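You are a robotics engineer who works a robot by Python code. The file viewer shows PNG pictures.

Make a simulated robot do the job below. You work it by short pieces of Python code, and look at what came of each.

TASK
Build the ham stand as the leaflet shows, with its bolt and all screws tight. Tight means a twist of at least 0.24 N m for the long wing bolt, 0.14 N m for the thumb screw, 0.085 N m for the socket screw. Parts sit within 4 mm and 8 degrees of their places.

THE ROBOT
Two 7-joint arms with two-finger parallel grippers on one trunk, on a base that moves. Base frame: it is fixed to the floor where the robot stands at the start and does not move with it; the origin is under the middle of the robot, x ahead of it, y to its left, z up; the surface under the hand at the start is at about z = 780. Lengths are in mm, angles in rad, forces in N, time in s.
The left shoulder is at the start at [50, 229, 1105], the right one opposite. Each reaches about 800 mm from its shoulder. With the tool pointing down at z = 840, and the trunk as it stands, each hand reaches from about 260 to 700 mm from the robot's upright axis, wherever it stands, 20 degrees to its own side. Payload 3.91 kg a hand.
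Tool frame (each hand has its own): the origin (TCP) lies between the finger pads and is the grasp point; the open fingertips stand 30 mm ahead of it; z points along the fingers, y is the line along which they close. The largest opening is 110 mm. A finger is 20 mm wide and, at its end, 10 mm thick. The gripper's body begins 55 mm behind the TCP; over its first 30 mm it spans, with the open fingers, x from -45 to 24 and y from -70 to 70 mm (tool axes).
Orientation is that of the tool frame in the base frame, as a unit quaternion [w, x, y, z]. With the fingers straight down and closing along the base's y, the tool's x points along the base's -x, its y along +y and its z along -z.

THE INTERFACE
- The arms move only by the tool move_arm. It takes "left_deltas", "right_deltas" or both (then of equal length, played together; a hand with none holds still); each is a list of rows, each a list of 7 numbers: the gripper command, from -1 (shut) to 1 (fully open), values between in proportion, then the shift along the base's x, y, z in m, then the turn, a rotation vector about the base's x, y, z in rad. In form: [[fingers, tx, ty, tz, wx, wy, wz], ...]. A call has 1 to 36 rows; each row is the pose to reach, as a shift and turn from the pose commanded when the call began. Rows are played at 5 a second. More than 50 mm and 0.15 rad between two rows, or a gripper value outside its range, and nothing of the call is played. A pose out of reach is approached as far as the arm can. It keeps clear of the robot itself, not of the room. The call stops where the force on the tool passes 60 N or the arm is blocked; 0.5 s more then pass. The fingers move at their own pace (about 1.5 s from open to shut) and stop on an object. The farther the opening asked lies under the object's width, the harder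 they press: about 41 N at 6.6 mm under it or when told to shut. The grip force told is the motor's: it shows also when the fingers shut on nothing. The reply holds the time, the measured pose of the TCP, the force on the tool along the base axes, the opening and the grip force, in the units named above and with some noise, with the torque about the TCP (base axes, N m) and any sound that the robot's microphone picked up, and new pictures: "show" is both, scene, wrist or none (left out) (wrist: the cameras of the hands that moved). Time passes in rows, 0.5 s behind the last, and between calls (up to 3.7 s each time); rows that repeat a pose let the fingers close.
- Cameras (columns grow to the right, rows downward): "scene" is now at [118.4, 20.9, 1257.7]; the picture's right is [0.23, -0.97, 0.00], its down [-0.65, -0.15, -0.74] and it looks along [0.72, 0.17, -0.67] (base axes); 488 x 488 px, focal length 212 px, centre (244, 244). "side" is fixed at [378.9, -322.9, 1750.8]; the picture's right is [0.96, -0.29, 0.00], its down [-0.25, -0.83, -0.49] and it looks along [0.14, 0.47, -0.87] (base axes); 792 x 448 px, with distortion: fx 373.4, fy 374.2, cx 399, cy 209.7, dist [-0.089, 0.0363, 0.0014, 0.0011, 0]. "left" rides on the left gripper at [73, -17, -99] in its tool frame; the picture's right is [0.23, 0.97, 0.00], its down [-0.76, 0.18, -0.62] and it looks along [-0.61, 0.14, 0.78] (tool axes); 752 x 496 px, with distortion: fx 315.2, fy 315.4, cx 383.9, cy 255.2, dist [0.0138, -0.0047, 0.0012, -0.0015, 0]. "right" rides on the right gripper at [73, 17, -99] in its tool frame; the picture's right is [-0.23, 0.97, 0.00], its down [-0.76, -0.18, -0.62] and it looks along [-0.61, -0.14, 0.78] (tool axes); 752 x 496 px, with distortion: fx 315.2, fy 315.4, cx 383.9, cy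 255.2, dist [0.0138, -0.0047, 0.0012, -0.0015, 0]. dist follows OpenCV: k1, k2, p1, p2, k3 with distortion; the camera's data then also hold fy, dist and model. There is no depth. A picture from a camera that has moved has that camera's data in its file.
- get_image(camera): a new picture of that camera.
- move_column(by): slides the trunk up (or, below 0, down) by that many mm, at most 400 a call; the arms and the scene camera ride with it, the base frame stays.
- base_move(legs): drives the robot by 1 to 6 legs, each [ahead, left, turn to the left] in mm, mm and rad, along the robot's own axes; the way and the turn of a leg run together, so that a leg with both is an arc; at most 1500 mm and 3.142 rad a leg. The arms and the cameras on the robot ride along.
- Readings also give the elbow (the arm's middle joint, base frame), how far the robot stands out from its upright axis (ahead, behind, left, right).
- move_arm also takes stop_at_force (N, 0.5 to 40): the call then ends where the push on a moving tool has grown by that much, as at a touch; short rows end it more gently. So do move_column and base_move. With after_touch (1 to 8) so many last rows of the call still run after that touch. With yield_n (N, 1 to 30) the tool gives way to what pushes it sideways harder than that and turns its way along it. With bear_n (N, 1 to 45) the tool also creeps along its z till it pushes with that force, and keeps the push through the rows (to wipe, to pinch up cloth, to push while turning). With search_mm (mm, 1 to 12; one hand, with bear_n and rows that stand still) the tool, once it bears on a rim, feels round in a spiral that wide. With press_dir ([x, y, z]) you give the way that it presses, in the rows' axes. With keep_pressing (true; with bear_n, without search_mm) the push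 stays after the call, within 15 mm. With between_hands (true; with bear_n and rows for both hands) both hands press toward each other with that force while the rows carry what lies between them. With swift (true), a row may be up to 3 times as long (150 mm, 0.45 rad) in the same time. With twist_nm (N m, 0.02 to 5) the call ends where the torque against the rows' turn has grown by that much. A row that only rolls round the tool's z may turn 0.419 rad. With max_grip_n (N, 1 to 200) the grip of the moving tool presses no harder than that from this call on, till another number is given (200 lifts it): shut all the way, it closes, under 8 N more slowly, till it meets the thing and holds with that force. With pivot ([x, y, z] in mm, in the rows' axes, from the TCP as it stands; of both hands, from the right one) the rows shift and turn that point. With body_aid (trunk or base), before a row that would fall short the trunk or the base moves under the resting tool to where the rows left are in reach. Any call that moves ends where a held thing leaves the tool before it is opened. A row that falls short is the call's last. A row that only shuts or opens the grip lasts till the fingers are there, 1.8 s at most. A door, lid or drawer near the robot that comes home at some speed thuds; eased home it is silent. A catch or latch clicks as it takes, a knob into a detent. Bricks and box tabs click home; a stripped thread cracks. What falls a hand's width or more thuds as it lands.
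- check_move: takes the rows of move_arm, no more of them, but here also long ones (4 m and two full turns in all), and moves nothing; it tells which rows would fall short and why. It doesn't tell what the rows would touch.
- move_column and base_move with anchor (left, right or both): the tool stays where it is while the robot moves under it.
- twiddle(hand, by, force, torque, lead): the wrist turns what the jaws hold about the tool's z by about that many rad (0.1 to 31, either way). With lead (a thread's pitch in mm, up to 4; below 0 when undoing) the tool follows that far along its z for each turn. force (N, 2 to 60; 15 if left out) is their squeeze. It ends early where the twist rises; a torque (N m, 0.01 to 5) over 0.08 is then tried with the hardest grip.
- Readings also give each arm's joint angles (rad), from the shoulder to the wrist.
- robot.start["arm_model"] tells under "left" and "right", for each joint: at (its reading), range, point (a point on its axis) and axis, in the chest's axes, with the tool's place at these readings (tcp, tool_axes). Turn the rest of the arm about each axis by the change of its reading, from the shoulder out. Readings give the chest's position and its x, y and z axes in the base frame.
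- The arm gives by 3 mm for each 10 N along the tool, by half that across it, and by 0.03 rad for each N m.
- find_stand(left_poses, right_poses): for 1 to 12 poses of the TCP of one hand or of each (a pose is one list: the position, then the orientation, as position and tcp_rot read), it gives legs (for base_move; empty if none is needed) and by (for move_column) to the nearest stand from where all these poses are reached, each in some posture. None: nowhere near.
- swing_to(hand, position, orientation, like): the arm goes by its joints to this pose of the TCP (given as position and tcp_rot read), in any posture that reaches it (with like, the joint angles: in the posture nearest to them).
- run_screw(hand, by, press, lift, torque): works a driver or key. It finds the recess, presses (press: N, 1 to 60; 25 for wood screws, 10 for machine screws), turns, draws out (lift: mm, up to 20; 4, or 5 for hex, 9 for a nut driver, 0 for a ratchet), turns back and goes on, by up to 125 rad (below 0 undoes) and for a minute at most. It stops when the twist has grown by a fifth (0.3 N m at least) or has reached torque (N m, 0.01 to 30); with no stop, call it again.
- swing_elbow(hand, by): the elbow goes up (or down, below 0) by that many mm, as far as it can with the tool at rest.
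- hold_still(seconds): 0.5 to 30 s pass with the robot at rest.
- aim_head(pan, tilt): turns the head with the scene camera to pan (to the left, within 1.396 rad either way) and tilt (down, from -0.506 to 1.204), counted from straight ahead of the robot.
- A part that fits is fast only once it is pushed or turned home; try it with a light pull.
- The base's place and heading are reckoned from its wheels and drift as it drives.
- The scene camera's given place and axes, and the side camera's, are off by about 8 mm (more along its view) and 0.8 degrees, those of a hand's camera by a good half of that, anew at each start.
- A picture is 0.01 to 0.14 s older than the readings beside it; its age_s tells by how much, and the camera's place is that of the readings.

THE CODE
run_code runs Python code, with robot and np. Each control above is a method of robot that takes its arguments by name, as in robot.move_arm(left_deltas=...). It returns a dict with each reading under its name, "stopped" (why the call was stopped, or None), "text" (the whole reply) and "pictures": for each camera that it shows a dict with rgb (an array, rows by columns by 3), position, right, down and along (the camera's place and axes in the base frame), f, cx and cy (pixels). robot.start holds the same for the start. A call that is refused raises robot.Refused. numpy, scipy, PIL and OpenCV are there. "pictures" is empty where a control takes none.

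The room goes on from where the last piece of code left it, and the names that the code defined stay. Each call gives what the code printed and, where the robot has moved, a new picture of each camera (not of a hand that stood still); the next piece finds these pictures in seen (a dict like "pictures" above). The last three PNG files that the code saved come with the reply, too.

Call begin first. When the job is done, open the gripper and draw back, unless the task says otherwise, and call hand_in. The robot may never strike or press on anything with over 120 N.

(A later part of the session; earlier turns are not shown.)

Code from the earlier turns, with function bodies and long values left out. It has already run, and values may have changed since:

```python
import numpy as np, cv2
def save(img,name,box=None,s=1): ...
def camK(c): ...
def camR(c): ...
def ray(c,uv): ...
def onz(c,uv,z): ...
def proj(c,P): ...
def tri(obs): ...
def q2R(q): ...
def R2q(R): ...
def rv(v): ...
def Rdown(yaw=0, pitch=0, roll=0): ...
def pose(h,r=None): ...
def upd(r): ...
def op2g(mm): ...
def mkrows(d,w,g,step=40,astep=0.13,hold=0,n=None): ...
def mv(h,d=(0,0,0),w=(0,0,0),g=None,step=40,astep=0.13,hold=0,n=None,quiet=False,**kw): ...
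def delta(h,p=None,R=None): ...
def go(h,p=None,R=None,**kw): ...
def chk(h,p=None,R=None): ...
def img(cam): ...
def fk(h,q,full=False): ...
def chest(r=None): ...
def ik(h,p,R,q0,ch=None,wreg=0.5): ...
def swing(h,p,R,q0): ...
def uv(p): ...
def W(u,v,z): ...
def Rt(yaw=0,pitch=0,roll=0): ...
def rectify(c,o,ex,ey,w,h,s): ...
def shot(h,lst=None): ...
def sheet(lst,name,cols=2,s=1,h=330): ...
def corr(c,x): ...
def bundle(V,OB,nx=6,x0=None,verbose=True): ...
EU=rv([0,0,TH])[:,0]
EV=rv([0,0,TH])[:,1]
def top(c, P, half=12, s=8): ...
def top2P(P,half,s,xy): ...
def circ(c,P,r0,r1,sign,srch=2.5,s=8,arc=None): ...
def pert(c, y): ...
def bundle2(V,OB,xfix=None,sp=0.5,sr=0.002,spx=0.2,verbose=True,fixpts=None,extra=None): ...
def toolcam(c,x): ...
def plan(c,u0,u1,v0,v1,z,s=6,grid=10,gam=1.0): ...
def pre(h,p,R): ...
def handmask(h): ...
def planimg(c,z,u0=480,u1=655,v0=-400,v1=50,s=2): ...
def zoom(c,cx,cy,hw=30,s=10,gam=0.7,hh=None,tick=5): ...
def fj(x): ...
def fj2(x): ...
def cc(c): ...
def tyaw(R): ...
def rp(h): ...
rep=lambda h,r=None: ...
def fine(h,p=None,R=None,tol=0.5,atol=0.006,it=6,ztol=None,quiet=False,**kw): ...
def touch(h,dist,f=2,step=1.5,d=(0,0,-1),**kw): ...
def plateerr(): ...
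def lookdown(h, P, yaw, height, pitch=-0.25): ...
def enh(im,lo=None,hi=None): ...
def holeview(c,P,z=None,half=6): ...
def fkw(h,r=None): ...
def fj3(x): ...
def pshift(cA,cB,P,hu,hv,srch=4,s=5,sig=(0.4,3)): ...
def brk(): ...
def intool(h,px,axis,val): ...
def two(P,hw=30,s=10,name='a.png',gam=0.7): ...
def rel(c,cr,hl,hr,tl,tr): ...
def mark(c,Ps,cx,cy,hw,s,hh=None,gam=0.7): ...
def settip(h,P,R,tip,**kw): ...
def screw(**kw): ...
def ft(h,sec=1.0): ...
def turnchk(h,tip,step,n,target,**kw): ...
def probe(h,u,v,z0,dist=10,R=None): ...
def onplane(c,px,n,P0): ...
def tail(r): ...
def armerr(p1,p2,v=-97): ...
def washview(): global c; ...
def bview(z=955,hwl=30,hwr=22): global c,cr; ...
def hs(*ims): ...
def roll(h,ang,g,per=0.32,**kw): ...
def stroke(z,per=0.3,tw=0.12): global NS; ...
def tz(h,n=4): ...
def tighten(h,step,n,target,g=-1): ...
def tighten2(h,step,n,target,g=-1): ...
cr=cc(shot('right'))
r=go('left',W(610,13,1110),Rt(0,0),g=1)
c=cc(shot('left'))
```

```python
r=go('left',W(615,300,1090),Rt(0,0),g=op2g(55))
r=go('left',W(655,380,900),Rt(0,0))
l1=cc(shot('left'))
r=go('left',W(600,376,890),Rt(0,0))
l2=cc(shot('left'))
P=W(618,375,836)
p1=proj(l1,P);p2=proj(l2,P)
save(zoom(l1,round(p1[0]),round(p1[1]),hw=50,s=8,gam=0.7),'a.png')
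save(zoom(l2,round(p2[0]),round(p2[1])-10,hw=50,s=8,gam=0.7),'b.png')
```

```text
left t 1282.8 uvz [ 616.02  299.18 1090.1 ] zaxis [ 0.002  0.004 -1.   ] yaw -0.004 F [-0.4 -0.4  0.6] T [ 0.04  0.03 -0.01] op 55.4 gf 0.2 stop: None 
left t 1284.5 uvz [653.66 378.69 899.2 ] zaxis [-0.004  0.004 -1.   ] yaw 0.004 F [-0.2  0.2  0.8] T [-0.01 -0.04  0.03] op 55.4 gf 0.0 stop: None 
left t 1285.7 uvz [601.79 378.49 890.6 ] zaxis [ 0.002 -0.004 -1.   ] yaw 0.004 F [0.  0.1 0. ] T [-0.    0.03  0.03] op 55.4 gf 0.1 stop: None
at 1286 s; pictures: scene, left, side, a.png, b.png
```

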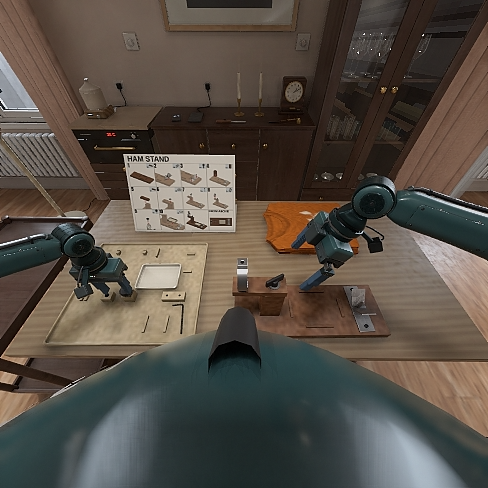

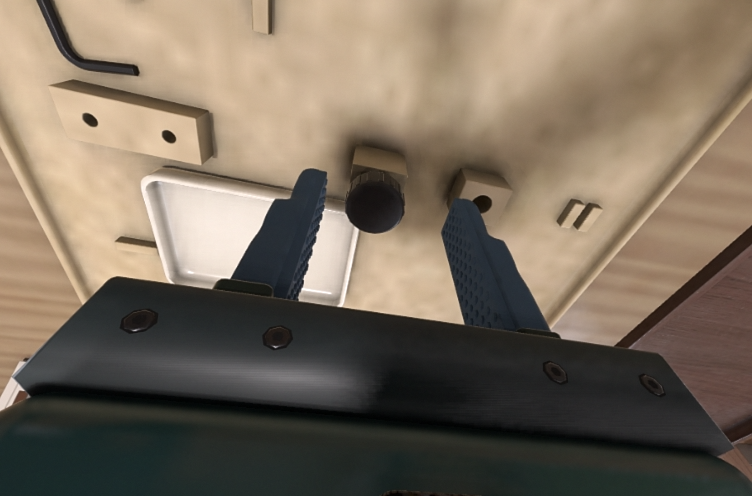

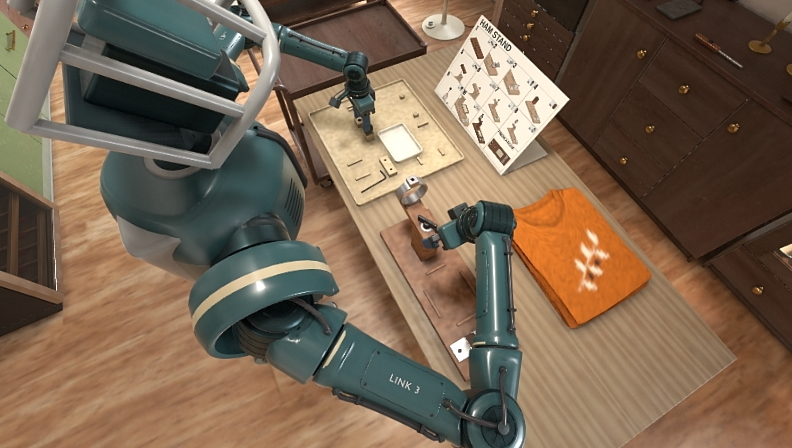

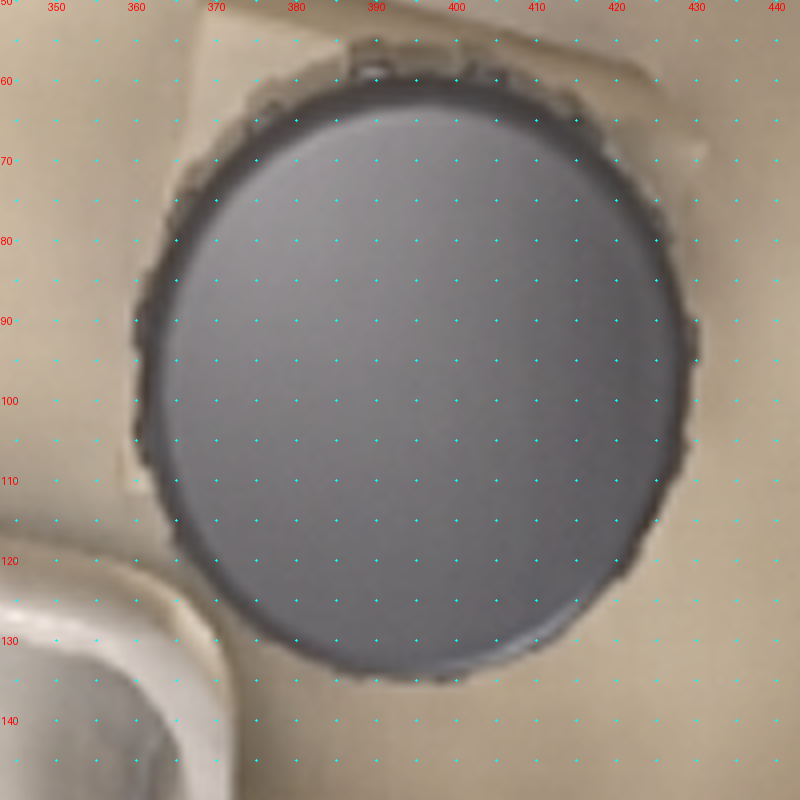

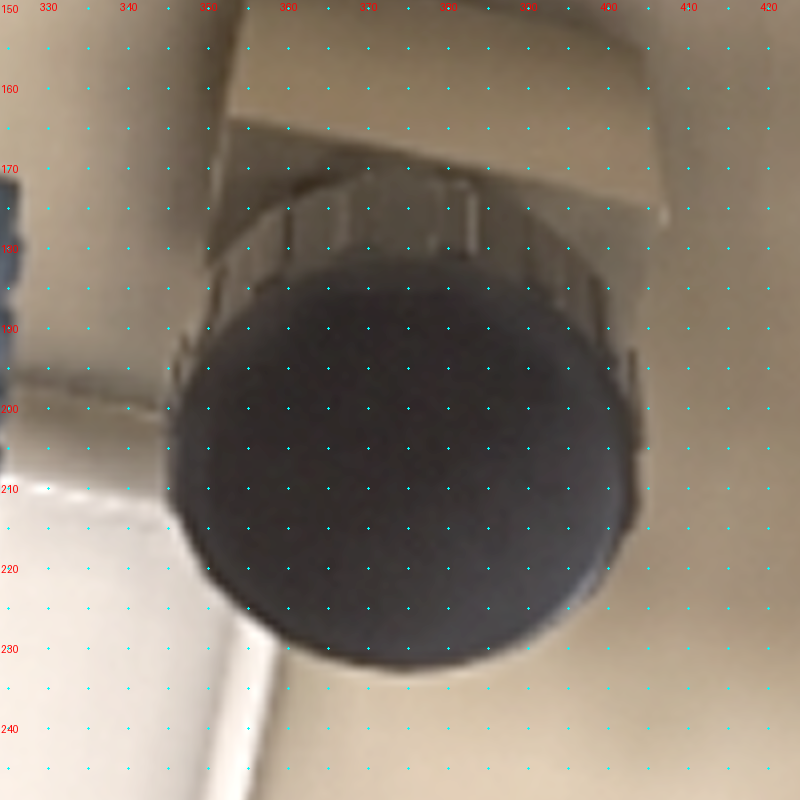

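```python
P,res=tri([(l1,(395.2,99.3)),(l2,(374.7,208.5))]);print(uv(P),res)
Pb,res=tri([(l1,(368,50.5)),(l2,(352.5,163.3))]);print('block corner',uv(Pb),res)
Pb,res=tri([(l1,(431,68)),(l2,(407,175))]);print('block corner',uv(Pb),res)
for l_,pts in [(l1,[(361,98),(429.3,97),(396,59.5),(394,135)]),(l2,[(345,207),(404,208),(375,181),(374.5,233)])]:
    q=np.array([uv(onz(l_,p,P[2]-1)) for p in pts]);print(q, q[:2,1].mean(), q[2:,0].mean())
u0=uv(P)[0]
print(uv(onplane(l2,(376,170),EU,W(u0-16,0,0))))
```

```text
[617.023 375.611 837.442] [0.23, 0.23]
block corner [603.404 359.732 816.384] [0.24, 0.24]
block corner [603.908 391.525 815.29 ] [0.25, 0.25]
[[620.097 360.411 836.442]
 [612.901 391.05  836.442]
 [601.925 372.549 836.442]
 [633.035 379.178 836.442]] 375.7305113352164 617.4798824865197
[[620.18  359.594 836.442]
 [613.81  390.961 836.442]
 [601.816 372.412 836.442]
 [633.354 378.59  836.442]] 375.27767804440964 617.5847132069771
[601.023 372.56  824.34 ]
at 1286 s; pictures: none, as the robot has not moved
```

```python
r=go('left',W(617.5,375.5,880),Rt(0,0),g=op2g(48))
r=go('left',W(617.5,375.5,851.5),Rt(0,0),stop_at_force=5)
r=fine('left',W(617.5,375.5,851.5),Rt(0,0),tol=0.7,it=3)
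l=cc(shot('left'))
save(zoom(l,388,212,hw=70,s=6,gam=0.6),'a.png')
p,R=pose('left')[:2]
save(plan(l,590,645,340,410,p[2]-30,s=10,gam=0.6),'b.png')
```

```text
left t 1287.2 uvz [617.35 374.21 880.1 ] zaxis [-0.003 -0.006 -1.   ] yaw -0.008 F [-0.1 -0.2  0.2] T [-0.03 -0.01  0.02] op 48.5 gf 0.0 stop: None 
left t 1288.9 uvz [615.96 376.43 850.7 ] zaxis [ 0.002  0.002 -1.   ] yaw 0.002 F [-0.  -0.6 -0.2] T [-0.04  0.01 -0.05] op 48.5 gf 0.1 stop: None 
left t 1289.8 uvz [617.55 375.7  852.7 ] zaxis [ 0.002  0.002 -1.   ] yaw 0.000 F [ 0.8 -0.1 -0.3] T [ 0.02  0.04 -0.05] op 48.5 gf 0.0 stop: None
at 1290 s; pictures: scene, left, side, a.png, b.png
```

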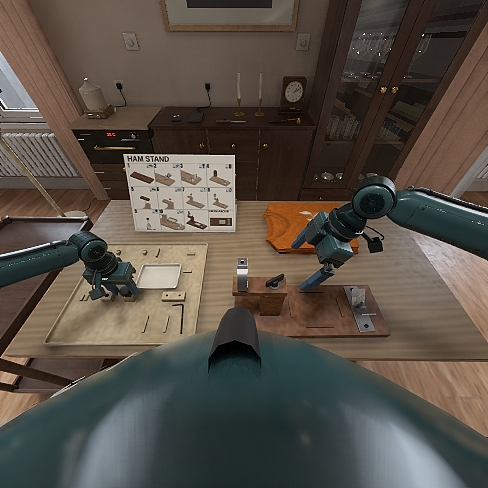

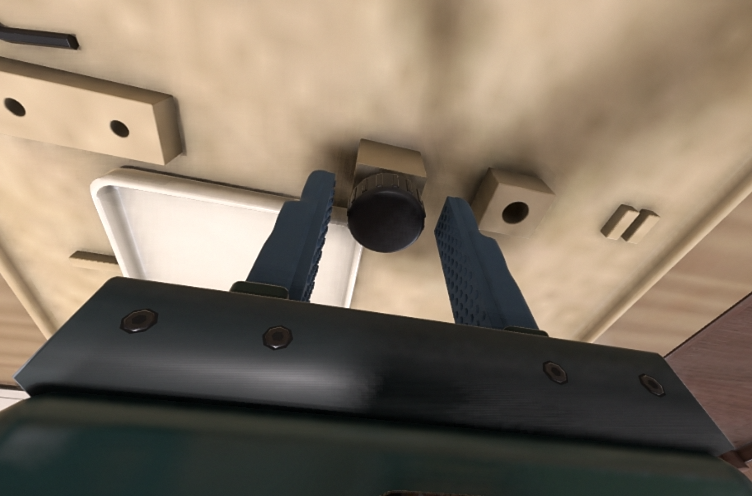

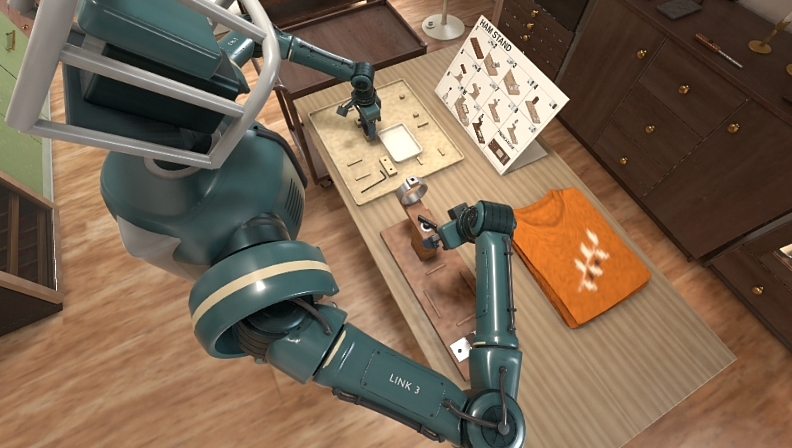

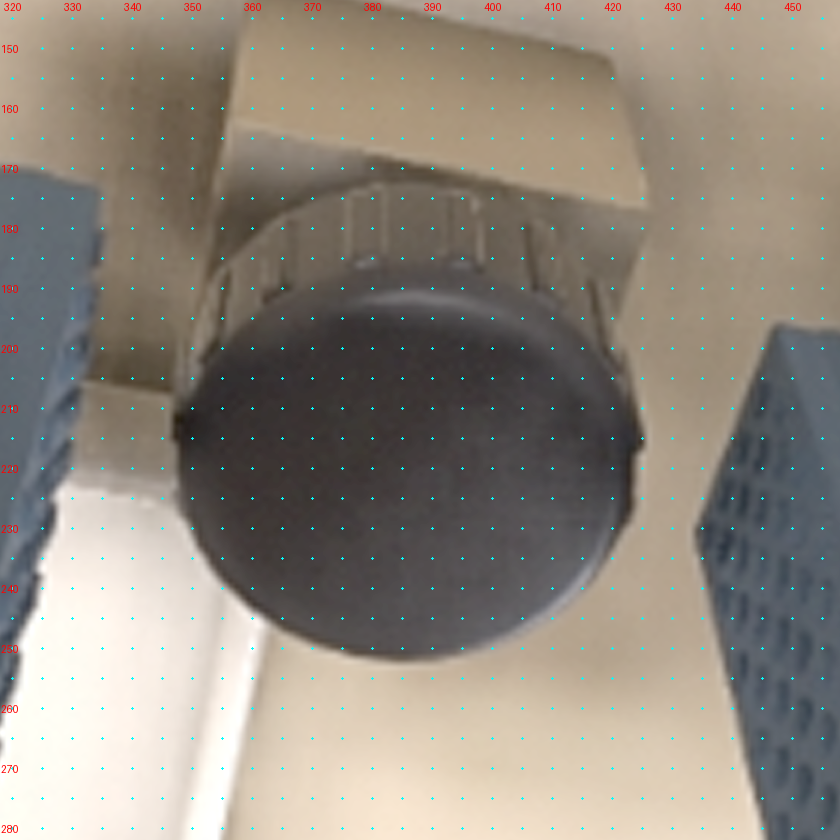

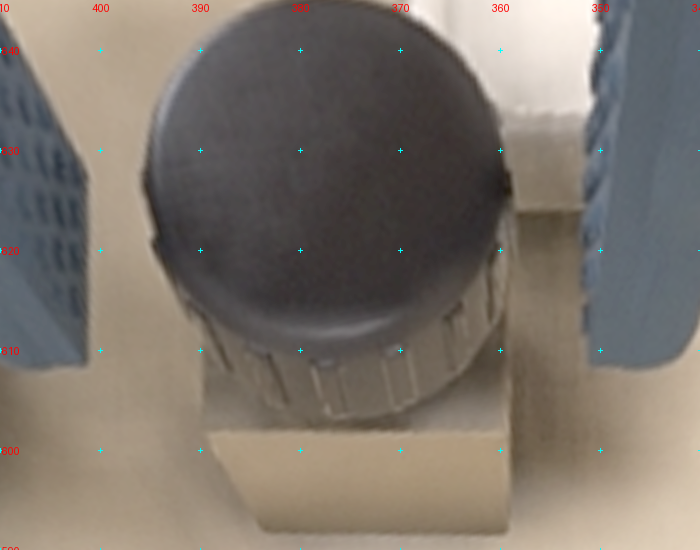

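```python
r=mv('left',g=-1,hold=7,max_grip_n=25)
r=mv('left',d=(0,0,42),step=3,stop_at_force=8)
l=cc(shot('left'))
save(zoom(l,388,190,hw=70,s=6,gam=0.6),'a.png')
```

```text
left t 1292.9 uvz [617.59 375.39 852.7 ] zaxis [ 0.002  0.002 -1.   ] yaw 0.002 F [-0.1  0.2 -0.1] T [0.01 0.01 0.03] op 30.2 gf 23.5 stop: None 
left t 1296.1 uvz [618.63 375.48 893.8 ] zaxis [ 0.004  0.002 -1.   ] yaw 0.002 F [ 0.1  0.8 -0.5] T [-0.02  0.01 -0.02] op 30.2 gf 24.3 stop: None
at 1297 s; pictures: scene, left, side, a.png
```

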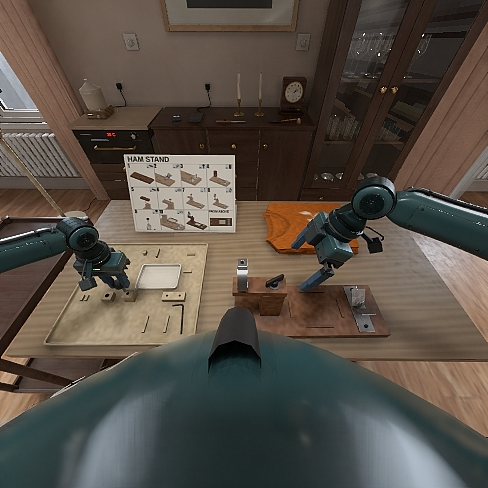

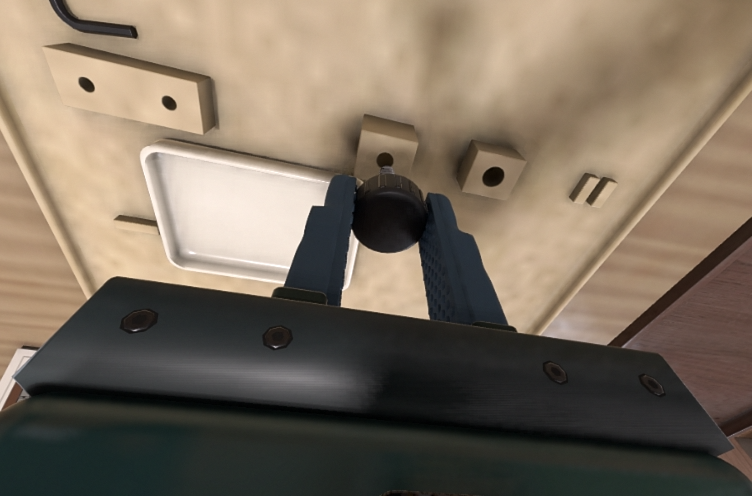

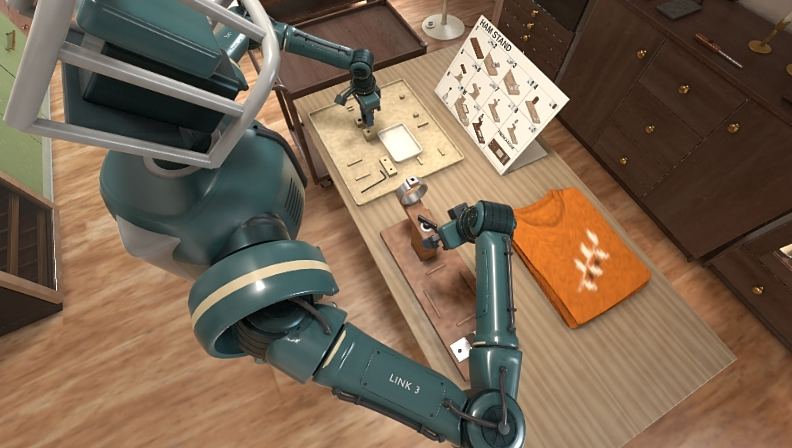

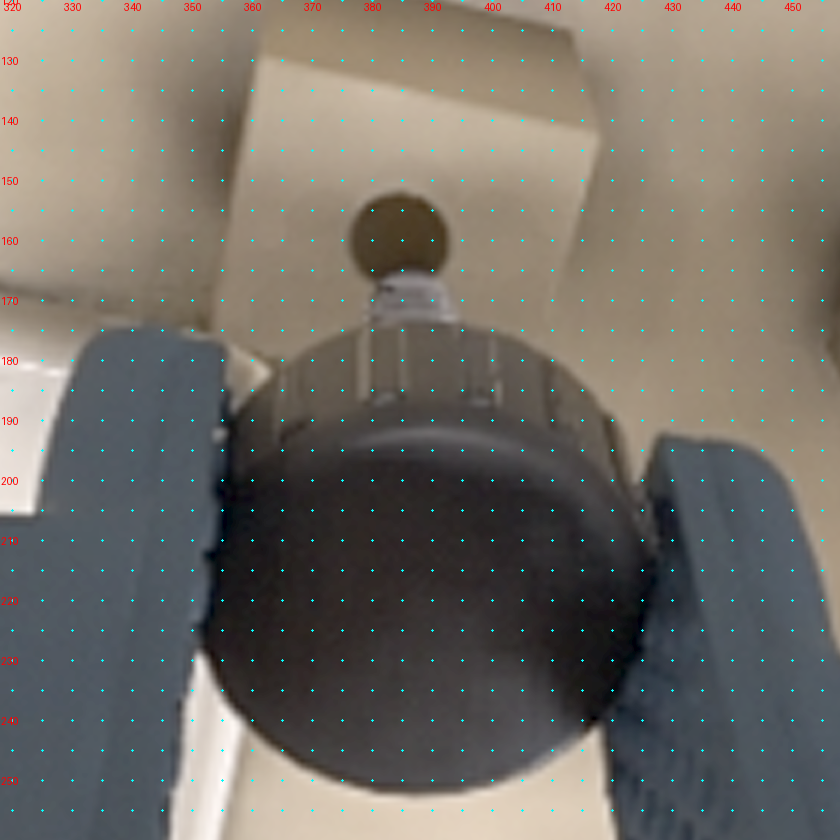

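```python
print(intool('left',(386.5,171),0,1.7))
r=go('left',W(615,340,1130),Rt(0,0),step=35)
r=go('left',W(569,14,1130),Rt(0,0),step=35)
print(r['left_joint angles'])
r=go('right',W(586,-125,1085),Rt(np.pi/2,0.5),step=25)
def sview(hwl=28,hwr=28):
    global c,cr
    c=cc(shot('left')); cr=cc(shot('right'))
    pR=proj(cr,W(569,14,1052))
    save(zoom(c,386,165,hw=hwl,s=14,gam=0.8),'a.png')
    save(zoom(cr,round(pR[0]),round(pR[1]),hw=hwr,s=14,gam=0.8),'b.png')
sview()
```

```text
[ 1.7   -0.507 65.992]
left t 1298.5 uvz [ 613.87  338.9  1128.6 ] zaxis [ 0.     0.002 -1.   ] yaw 0.000 F [0.6 0.2 0.1] T [-0.01 -0.02  0.01] op 30.2 gf 24.5 stop: None 
left t 1301.0 uvz [ 570.7   14.2 1133.5] zaxis [ 0.  0. -1.] yaw 0.002 F [ 0.  -0.9 -0.5] T [ 0.    0.01 -0.02] op 30.2 gf 24.2 stop: None 
[1.562, 0.283, -1.407, 1.792, 1.599, -1.728, 1.525]
right t 1302.0 uvz [ 586.79 -125.38 1084.3 ] zaxis [ 0.005  0.479 -0.878] yaw 1.567 F [-0.2  0.7 -0.1] T [-0.03  0.02 -0.01] op 110.0 gf 0.0 stop: None
at 1303 s; pictures: scene, right, left, side, a.png, b.png
```

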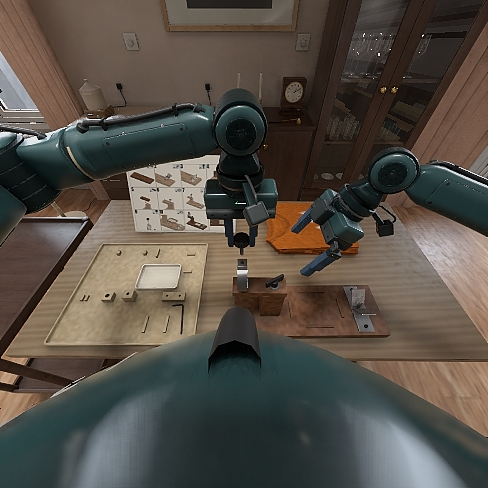

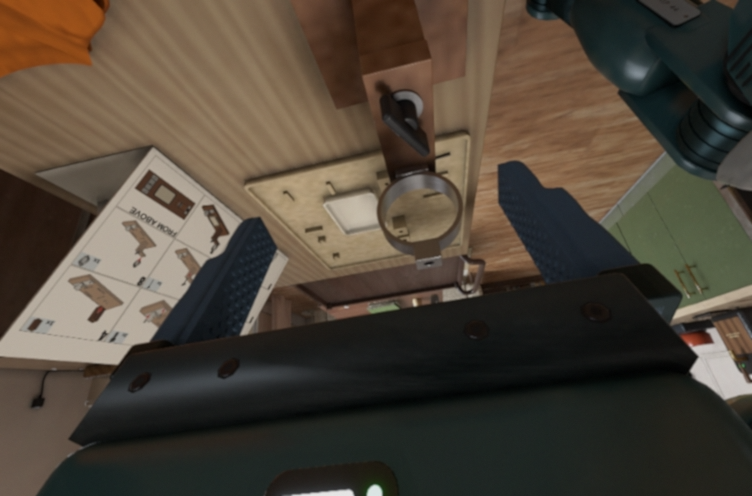

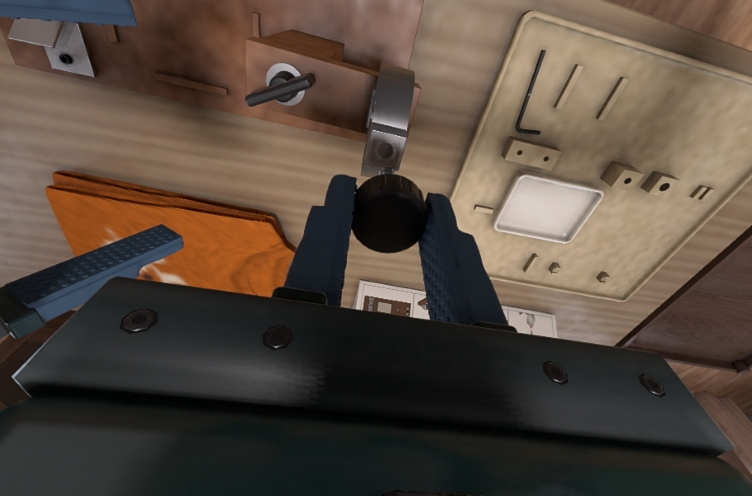

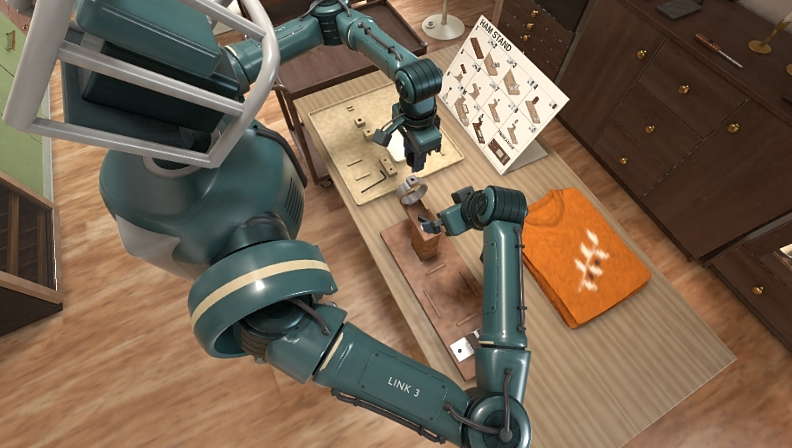

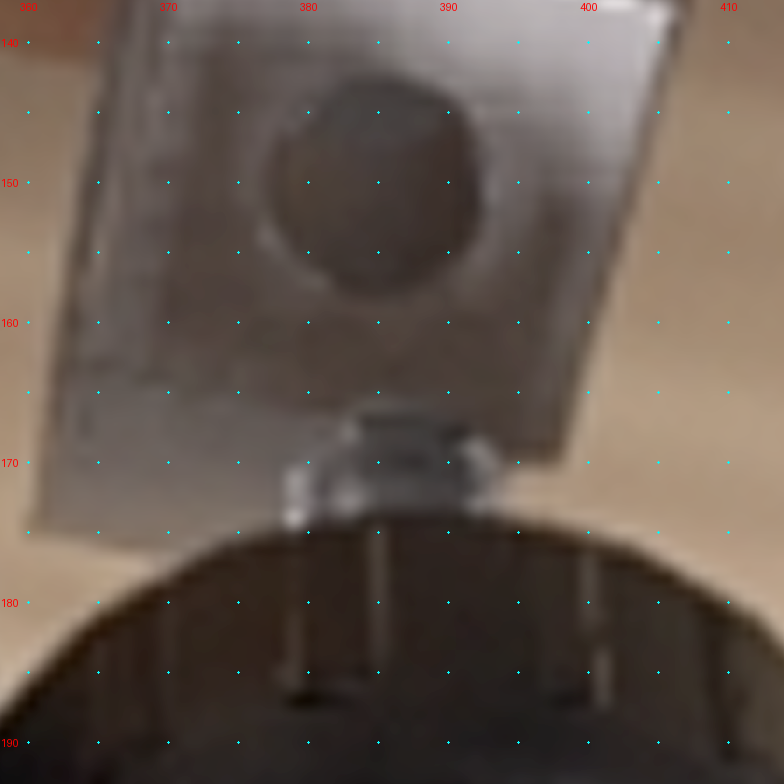

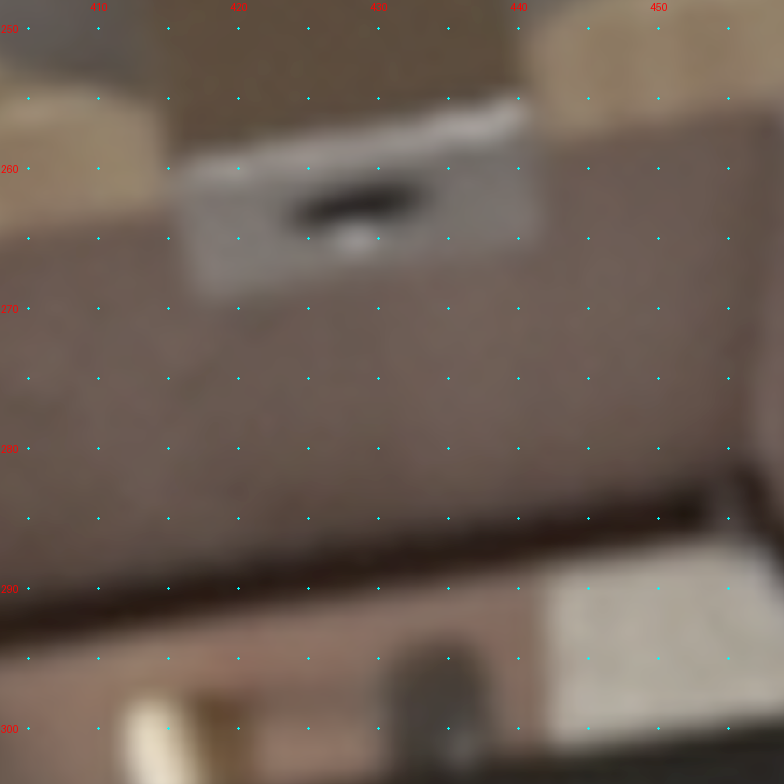

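```python
e=rel(c,cr,(384.8,150.3),(428.5,262.9),(386.6,172),(434.2,294.8))
r=mv('left',d=np.array([e[0]*0.9,e[1]*0.9,e[2]+4.5]),step=10)
sview()
```

```text
hole [ 568.831   14.446 1039.829] [0.07, 0.07] tip [ 569.533   15.514 1068.199] [0.68, 0.68] tip-hole [ 0.701  1.068 28.371]
left t 1304.0 uvz [ 569.72   15.42 1107.7 ] zaxis [-0.    -0.002 -1.   ] yaw 0.000 F [ 0.8 -0.5  0. ] T [ 0.02 -0.    0.01] op 30.2 gf 23.6 stop: None
at 1305 s; pictures: scene, left, side, a.png, b.png
```

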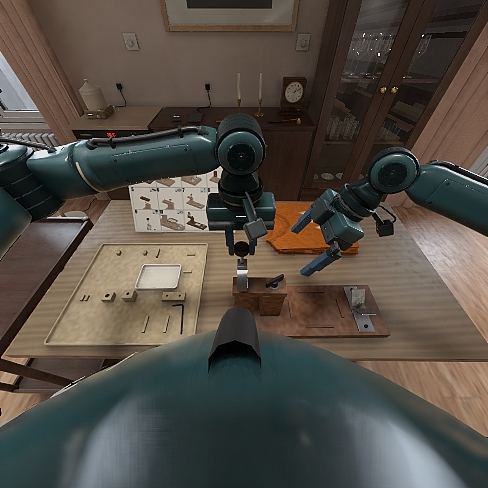

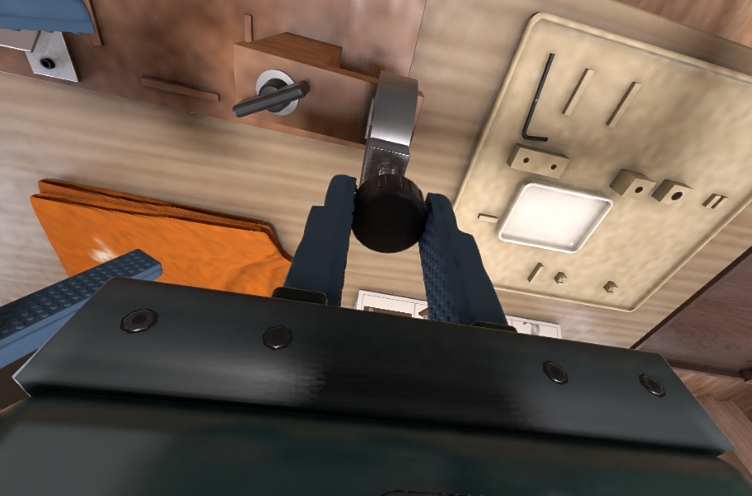

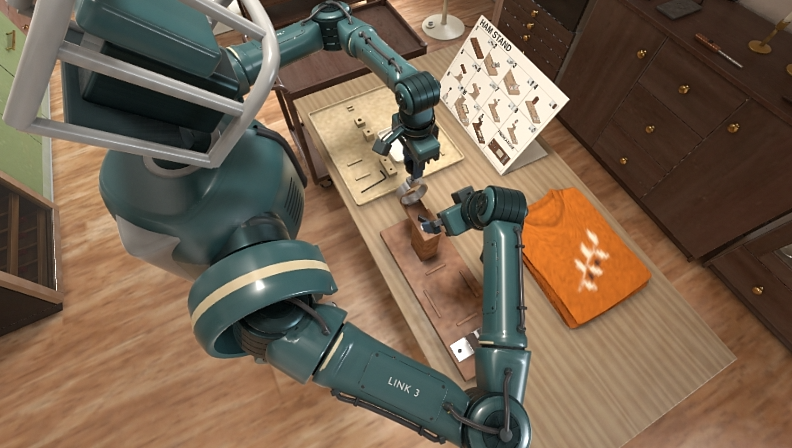

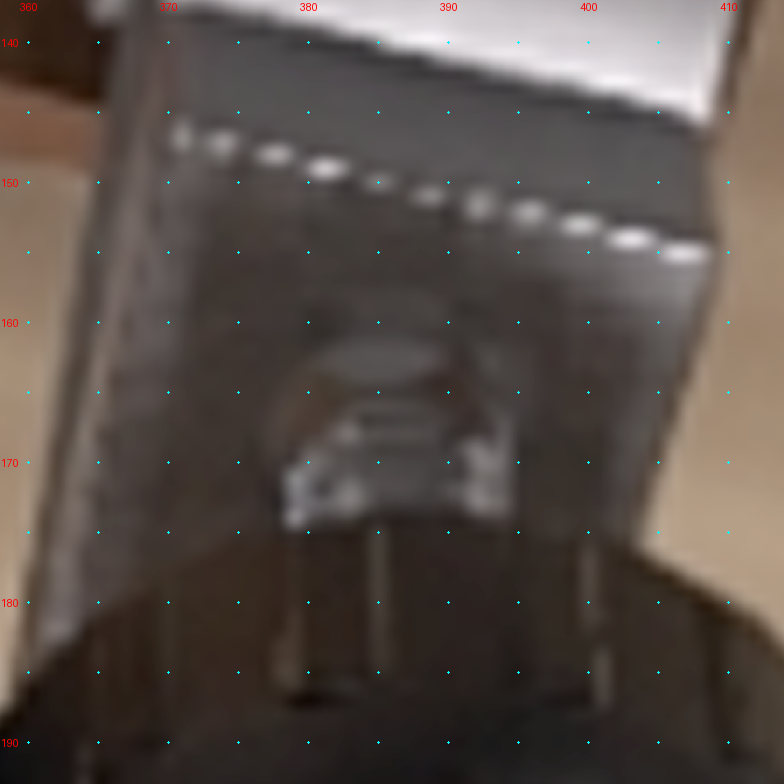

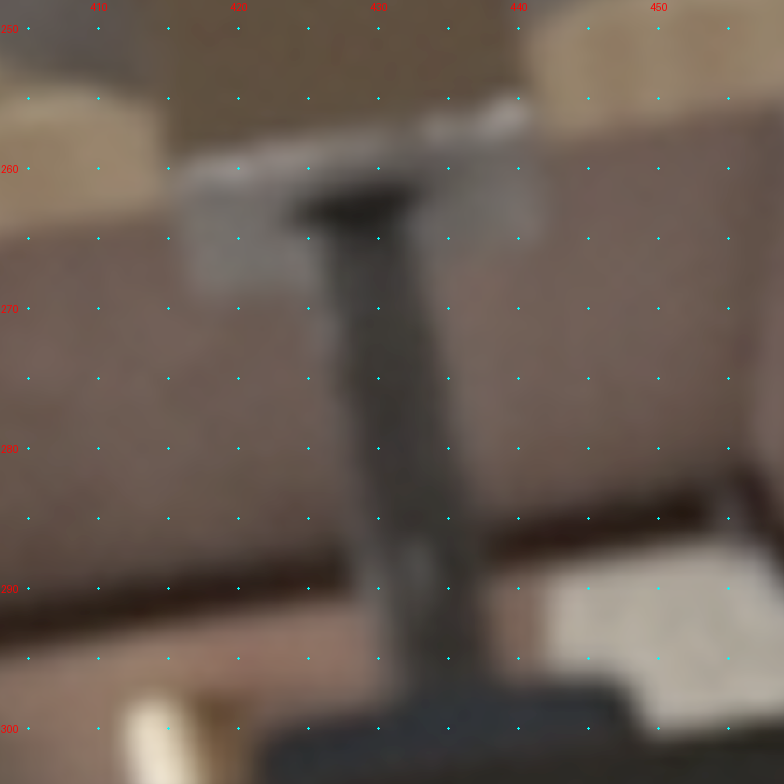

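```python
r=mv('left',d=EV*-0.5,n=1,quiet=True)
r=touch('left',30,f=3,step=1.5)
sview()
```

```text
left t 1307.1 uvz [ 569.03   14.03 1101.7 ] zaxis [ 0.  0. -1.] yaw 0.000 F [-0.9 -0.3 -0.7] T [ 0.05 -0.    0.01] op 30.2 gf 24.2 stop: stopped in row 6 (left hand): the force on the tool changed by as much as was asked; the commanded pose now lies on the row's line, as far along as the tool got
at 1308 s; pictures: scene, left, side, a.png, b.png
```

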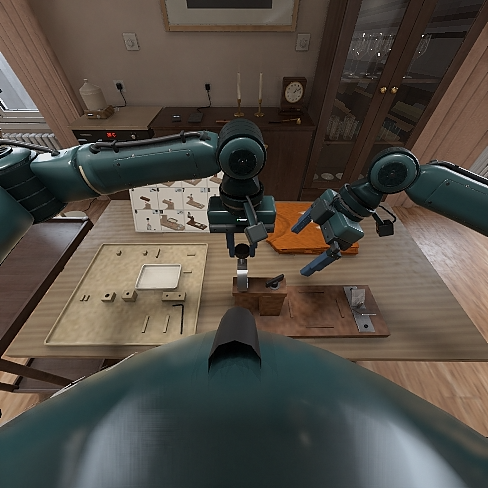

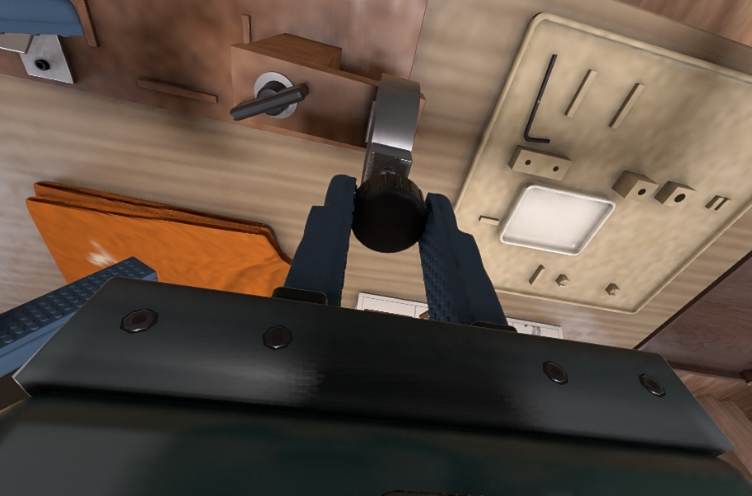

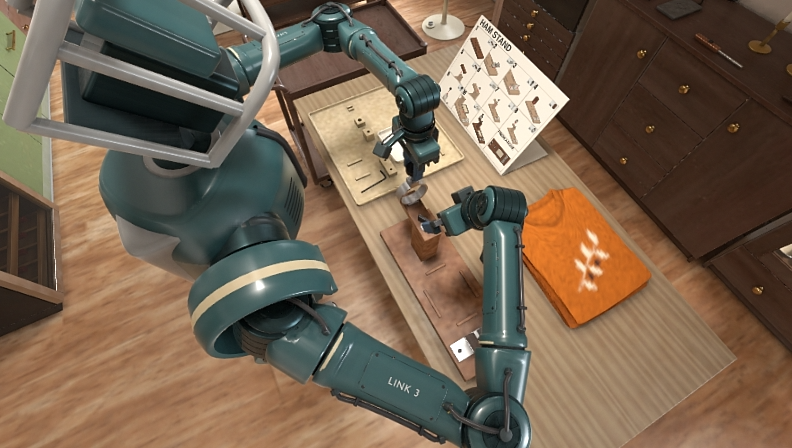

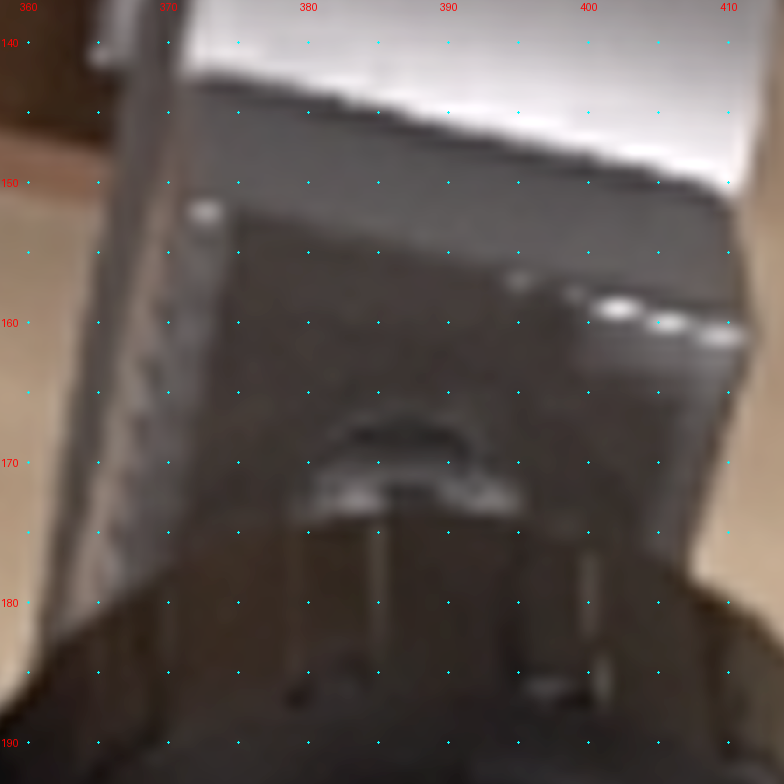

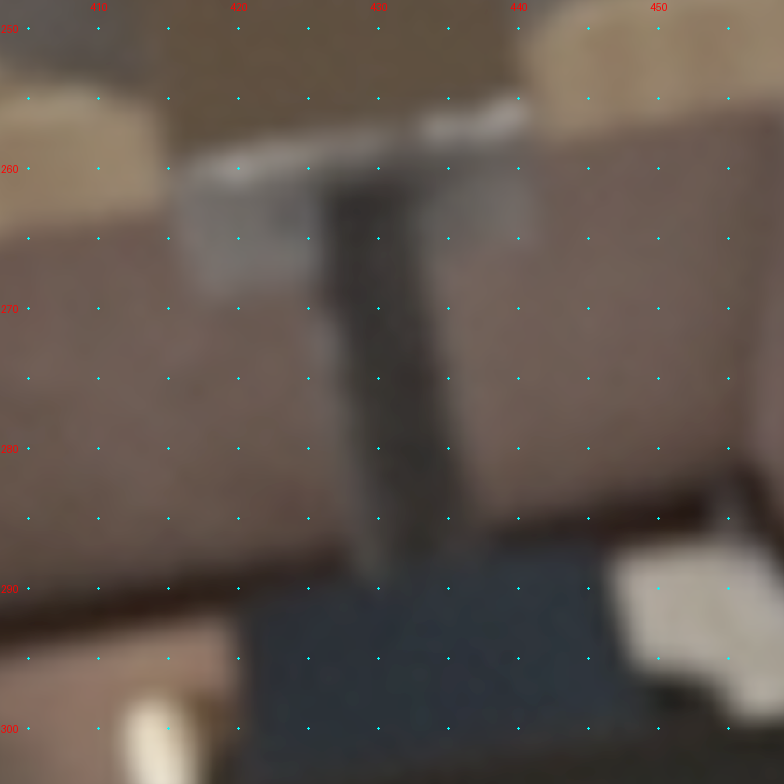

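```python
r=go('right',W(586,-195,1070),Rt(np.pi/2,0.6),step=25)
r=mv('left',hold=5,bear_n=6)
def rview(name='b.png'):
    global cr
    cr=cc(shot('right'))
    pR=proj(cr,W(569,14,1052))
    save(zoom(cr,round(pR[0]),round(pR[1]),hw=45,s=9,gam=0.7),name)
rview('a.png')
for k in range(4):
    r=roll('left',-np.pi/4,-1,per=0.2,bear_n=4,twist_nm=0.12)
    if r['stopped']: break
rview()
```

```text
right t 1309.2 uvz [ 587.27 -194.96 1070.7 ] zaxis [ 0.002  0.567 -0.824] yaw 1.572 F [0.  0.2 0.1] T [0.01 0.02 0.  ] op 110.0 gf 0.1 stop: None 
left t 1310.5 uvz [ 568.93   14.05 1101.7 ] zaxis [ 0.  0. -1.] yaw 0.000 F [-0.9  0.1  4.2] T [0.08 0.   0.01] op 30.2 gf 24.1 stop: None 
left t 1312.3 uvz [ 567.72   14.6  1100.3 ] zaxis [-0.001 -0.002 -1.   ] yaw -0.787 F [-0.   0.3  2.1] T [ 0.01 -0.    0.01] op 30.2 gf 23.9 stop: None 
left t 1313.6 uvz [ 569.05   13.62 1099.7 ] zaxis [ 0.  0. -1.] yaw -1.578 F [ 0.6 -2.2  2.1] T [0.03 0.03 0.03] op 30.2 gf 24.6 stop: None 
left t 1314.9 uvz [ 568.61   12.48 1098.5 ] zaxis [-0.002 -0.001 -1.   ] yaw -2.363 F [ 0.2 -2.   2.9] T [-0.1  -0.04  0.05] op 30.2 gf 24.0 stop: None 
left t 1316.1 uvz [ 568.78   14.8  1098.  ] zaxis [-0.004 -0.002 -1.   ] yaw -3.147 F [-2.4 -0.6  2.5] T [-0.01  0.    0.02] op 30.2 gf 23.8 stop: None
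at 1317 s; pictures: scene, right, left, side, a.png, b.png
```

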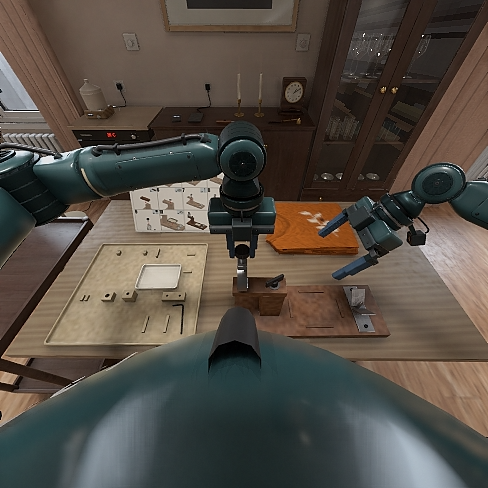

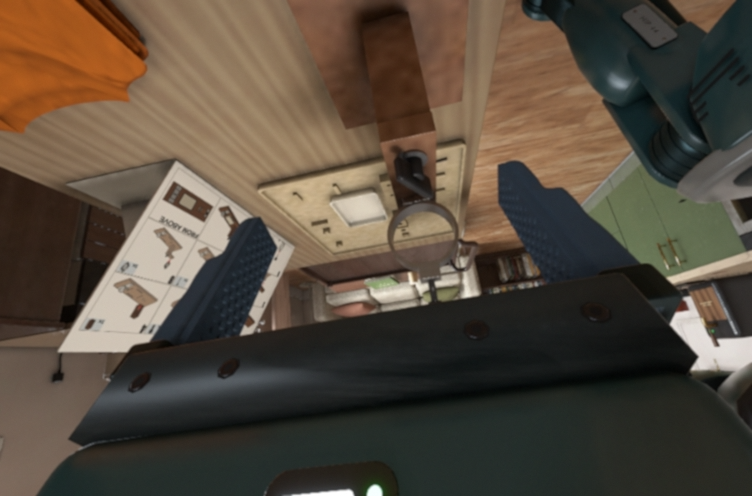

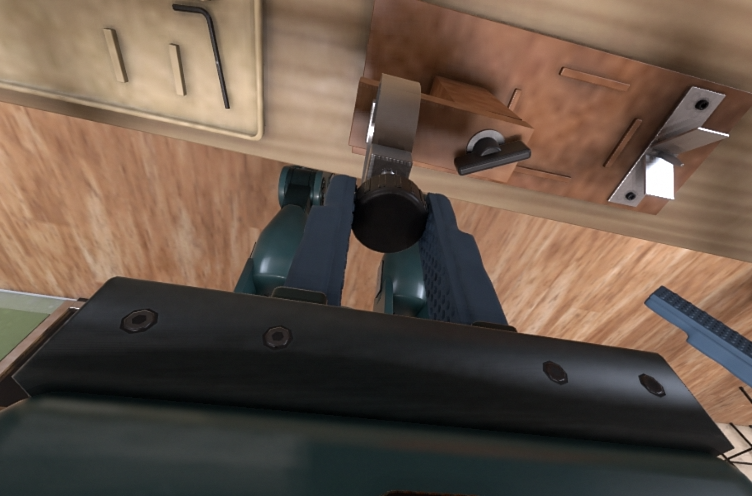

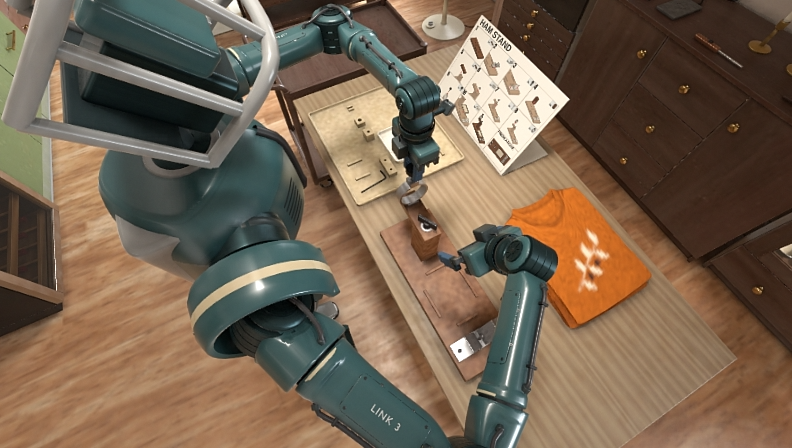

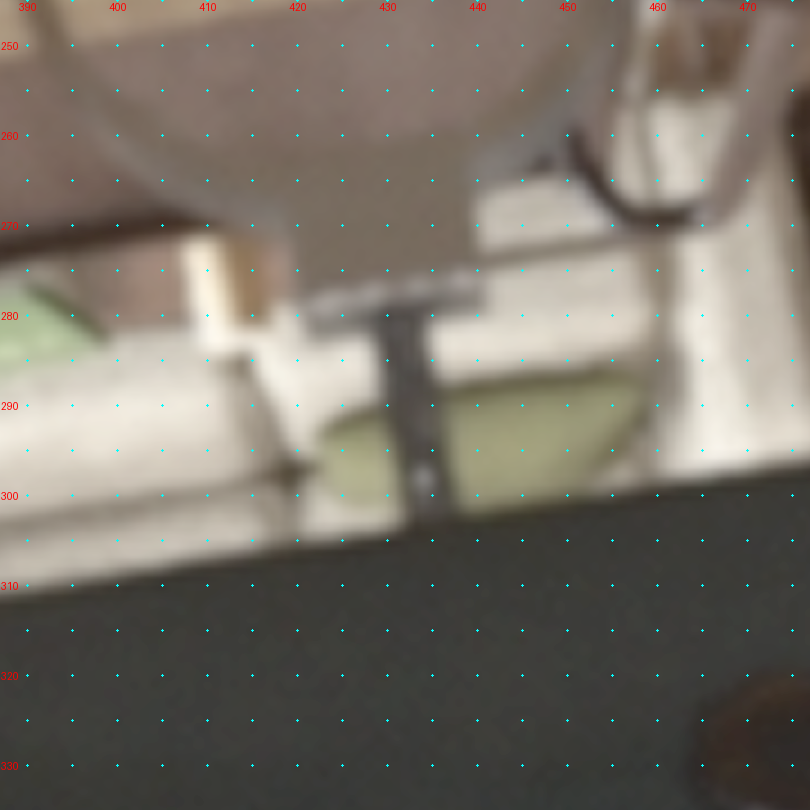

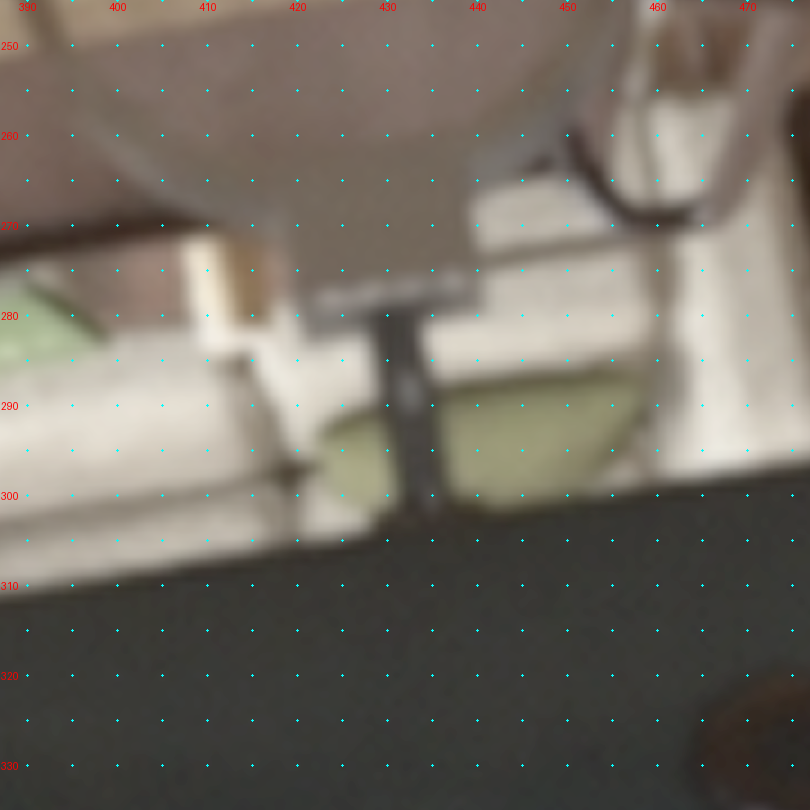

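```python
r=go('right',W(586,-160,1075),Rt(np.pi/2,0.7),step=25)
r=roll('left',-1.1,-1,per=0.2,bear_n=4,twist_nm=0.12)
print(r['left_joint angles'])
rview('a.png')
r=mv('left',d=(0,0,4),step=0.7,stop_at_force=3)
rview()
```

```text
right t 1317.4 uvz [ 585.17 -160.56 1074.4 ] zaxis [ 0.001  0.644 -0.765] yaw 1.570 F [ 0.6 -0.7 -0.2] T [-0.01  0.01  0.01] op 110.0 gf 0.0 stop: None 
left t 1319.0 uvz [ 569.15   14.62 1097.9 ] zaxis [ 0.005 -0.004 -1.   ] yaw 2.037 F [-0.1  0.5  3.2] T [ 0.01 -0.01  0.03] op 30.2 gf 24.0 stop: None 
[1.492, 0.29, -1.443, 1.812, 1.518, -1.686, -2.719]
left t 1321.2 uvz [ 569.23   14.5  1097.9 ] zaxis [ 0.002 -0.004 -1.   ] yaw 2.039 F [-0.2  1.9 -0.7] T [ 0.01  0.02 -0.06] op 30.2 gf 24.2 stop: stopped in row 6 (left hand): the force on the tool changed by as much as was asked; the commanded pose now lies on the row's line, as far along as the tool got
at 1322 s; pictures: scene, right, left, side, a.png, b.png
```

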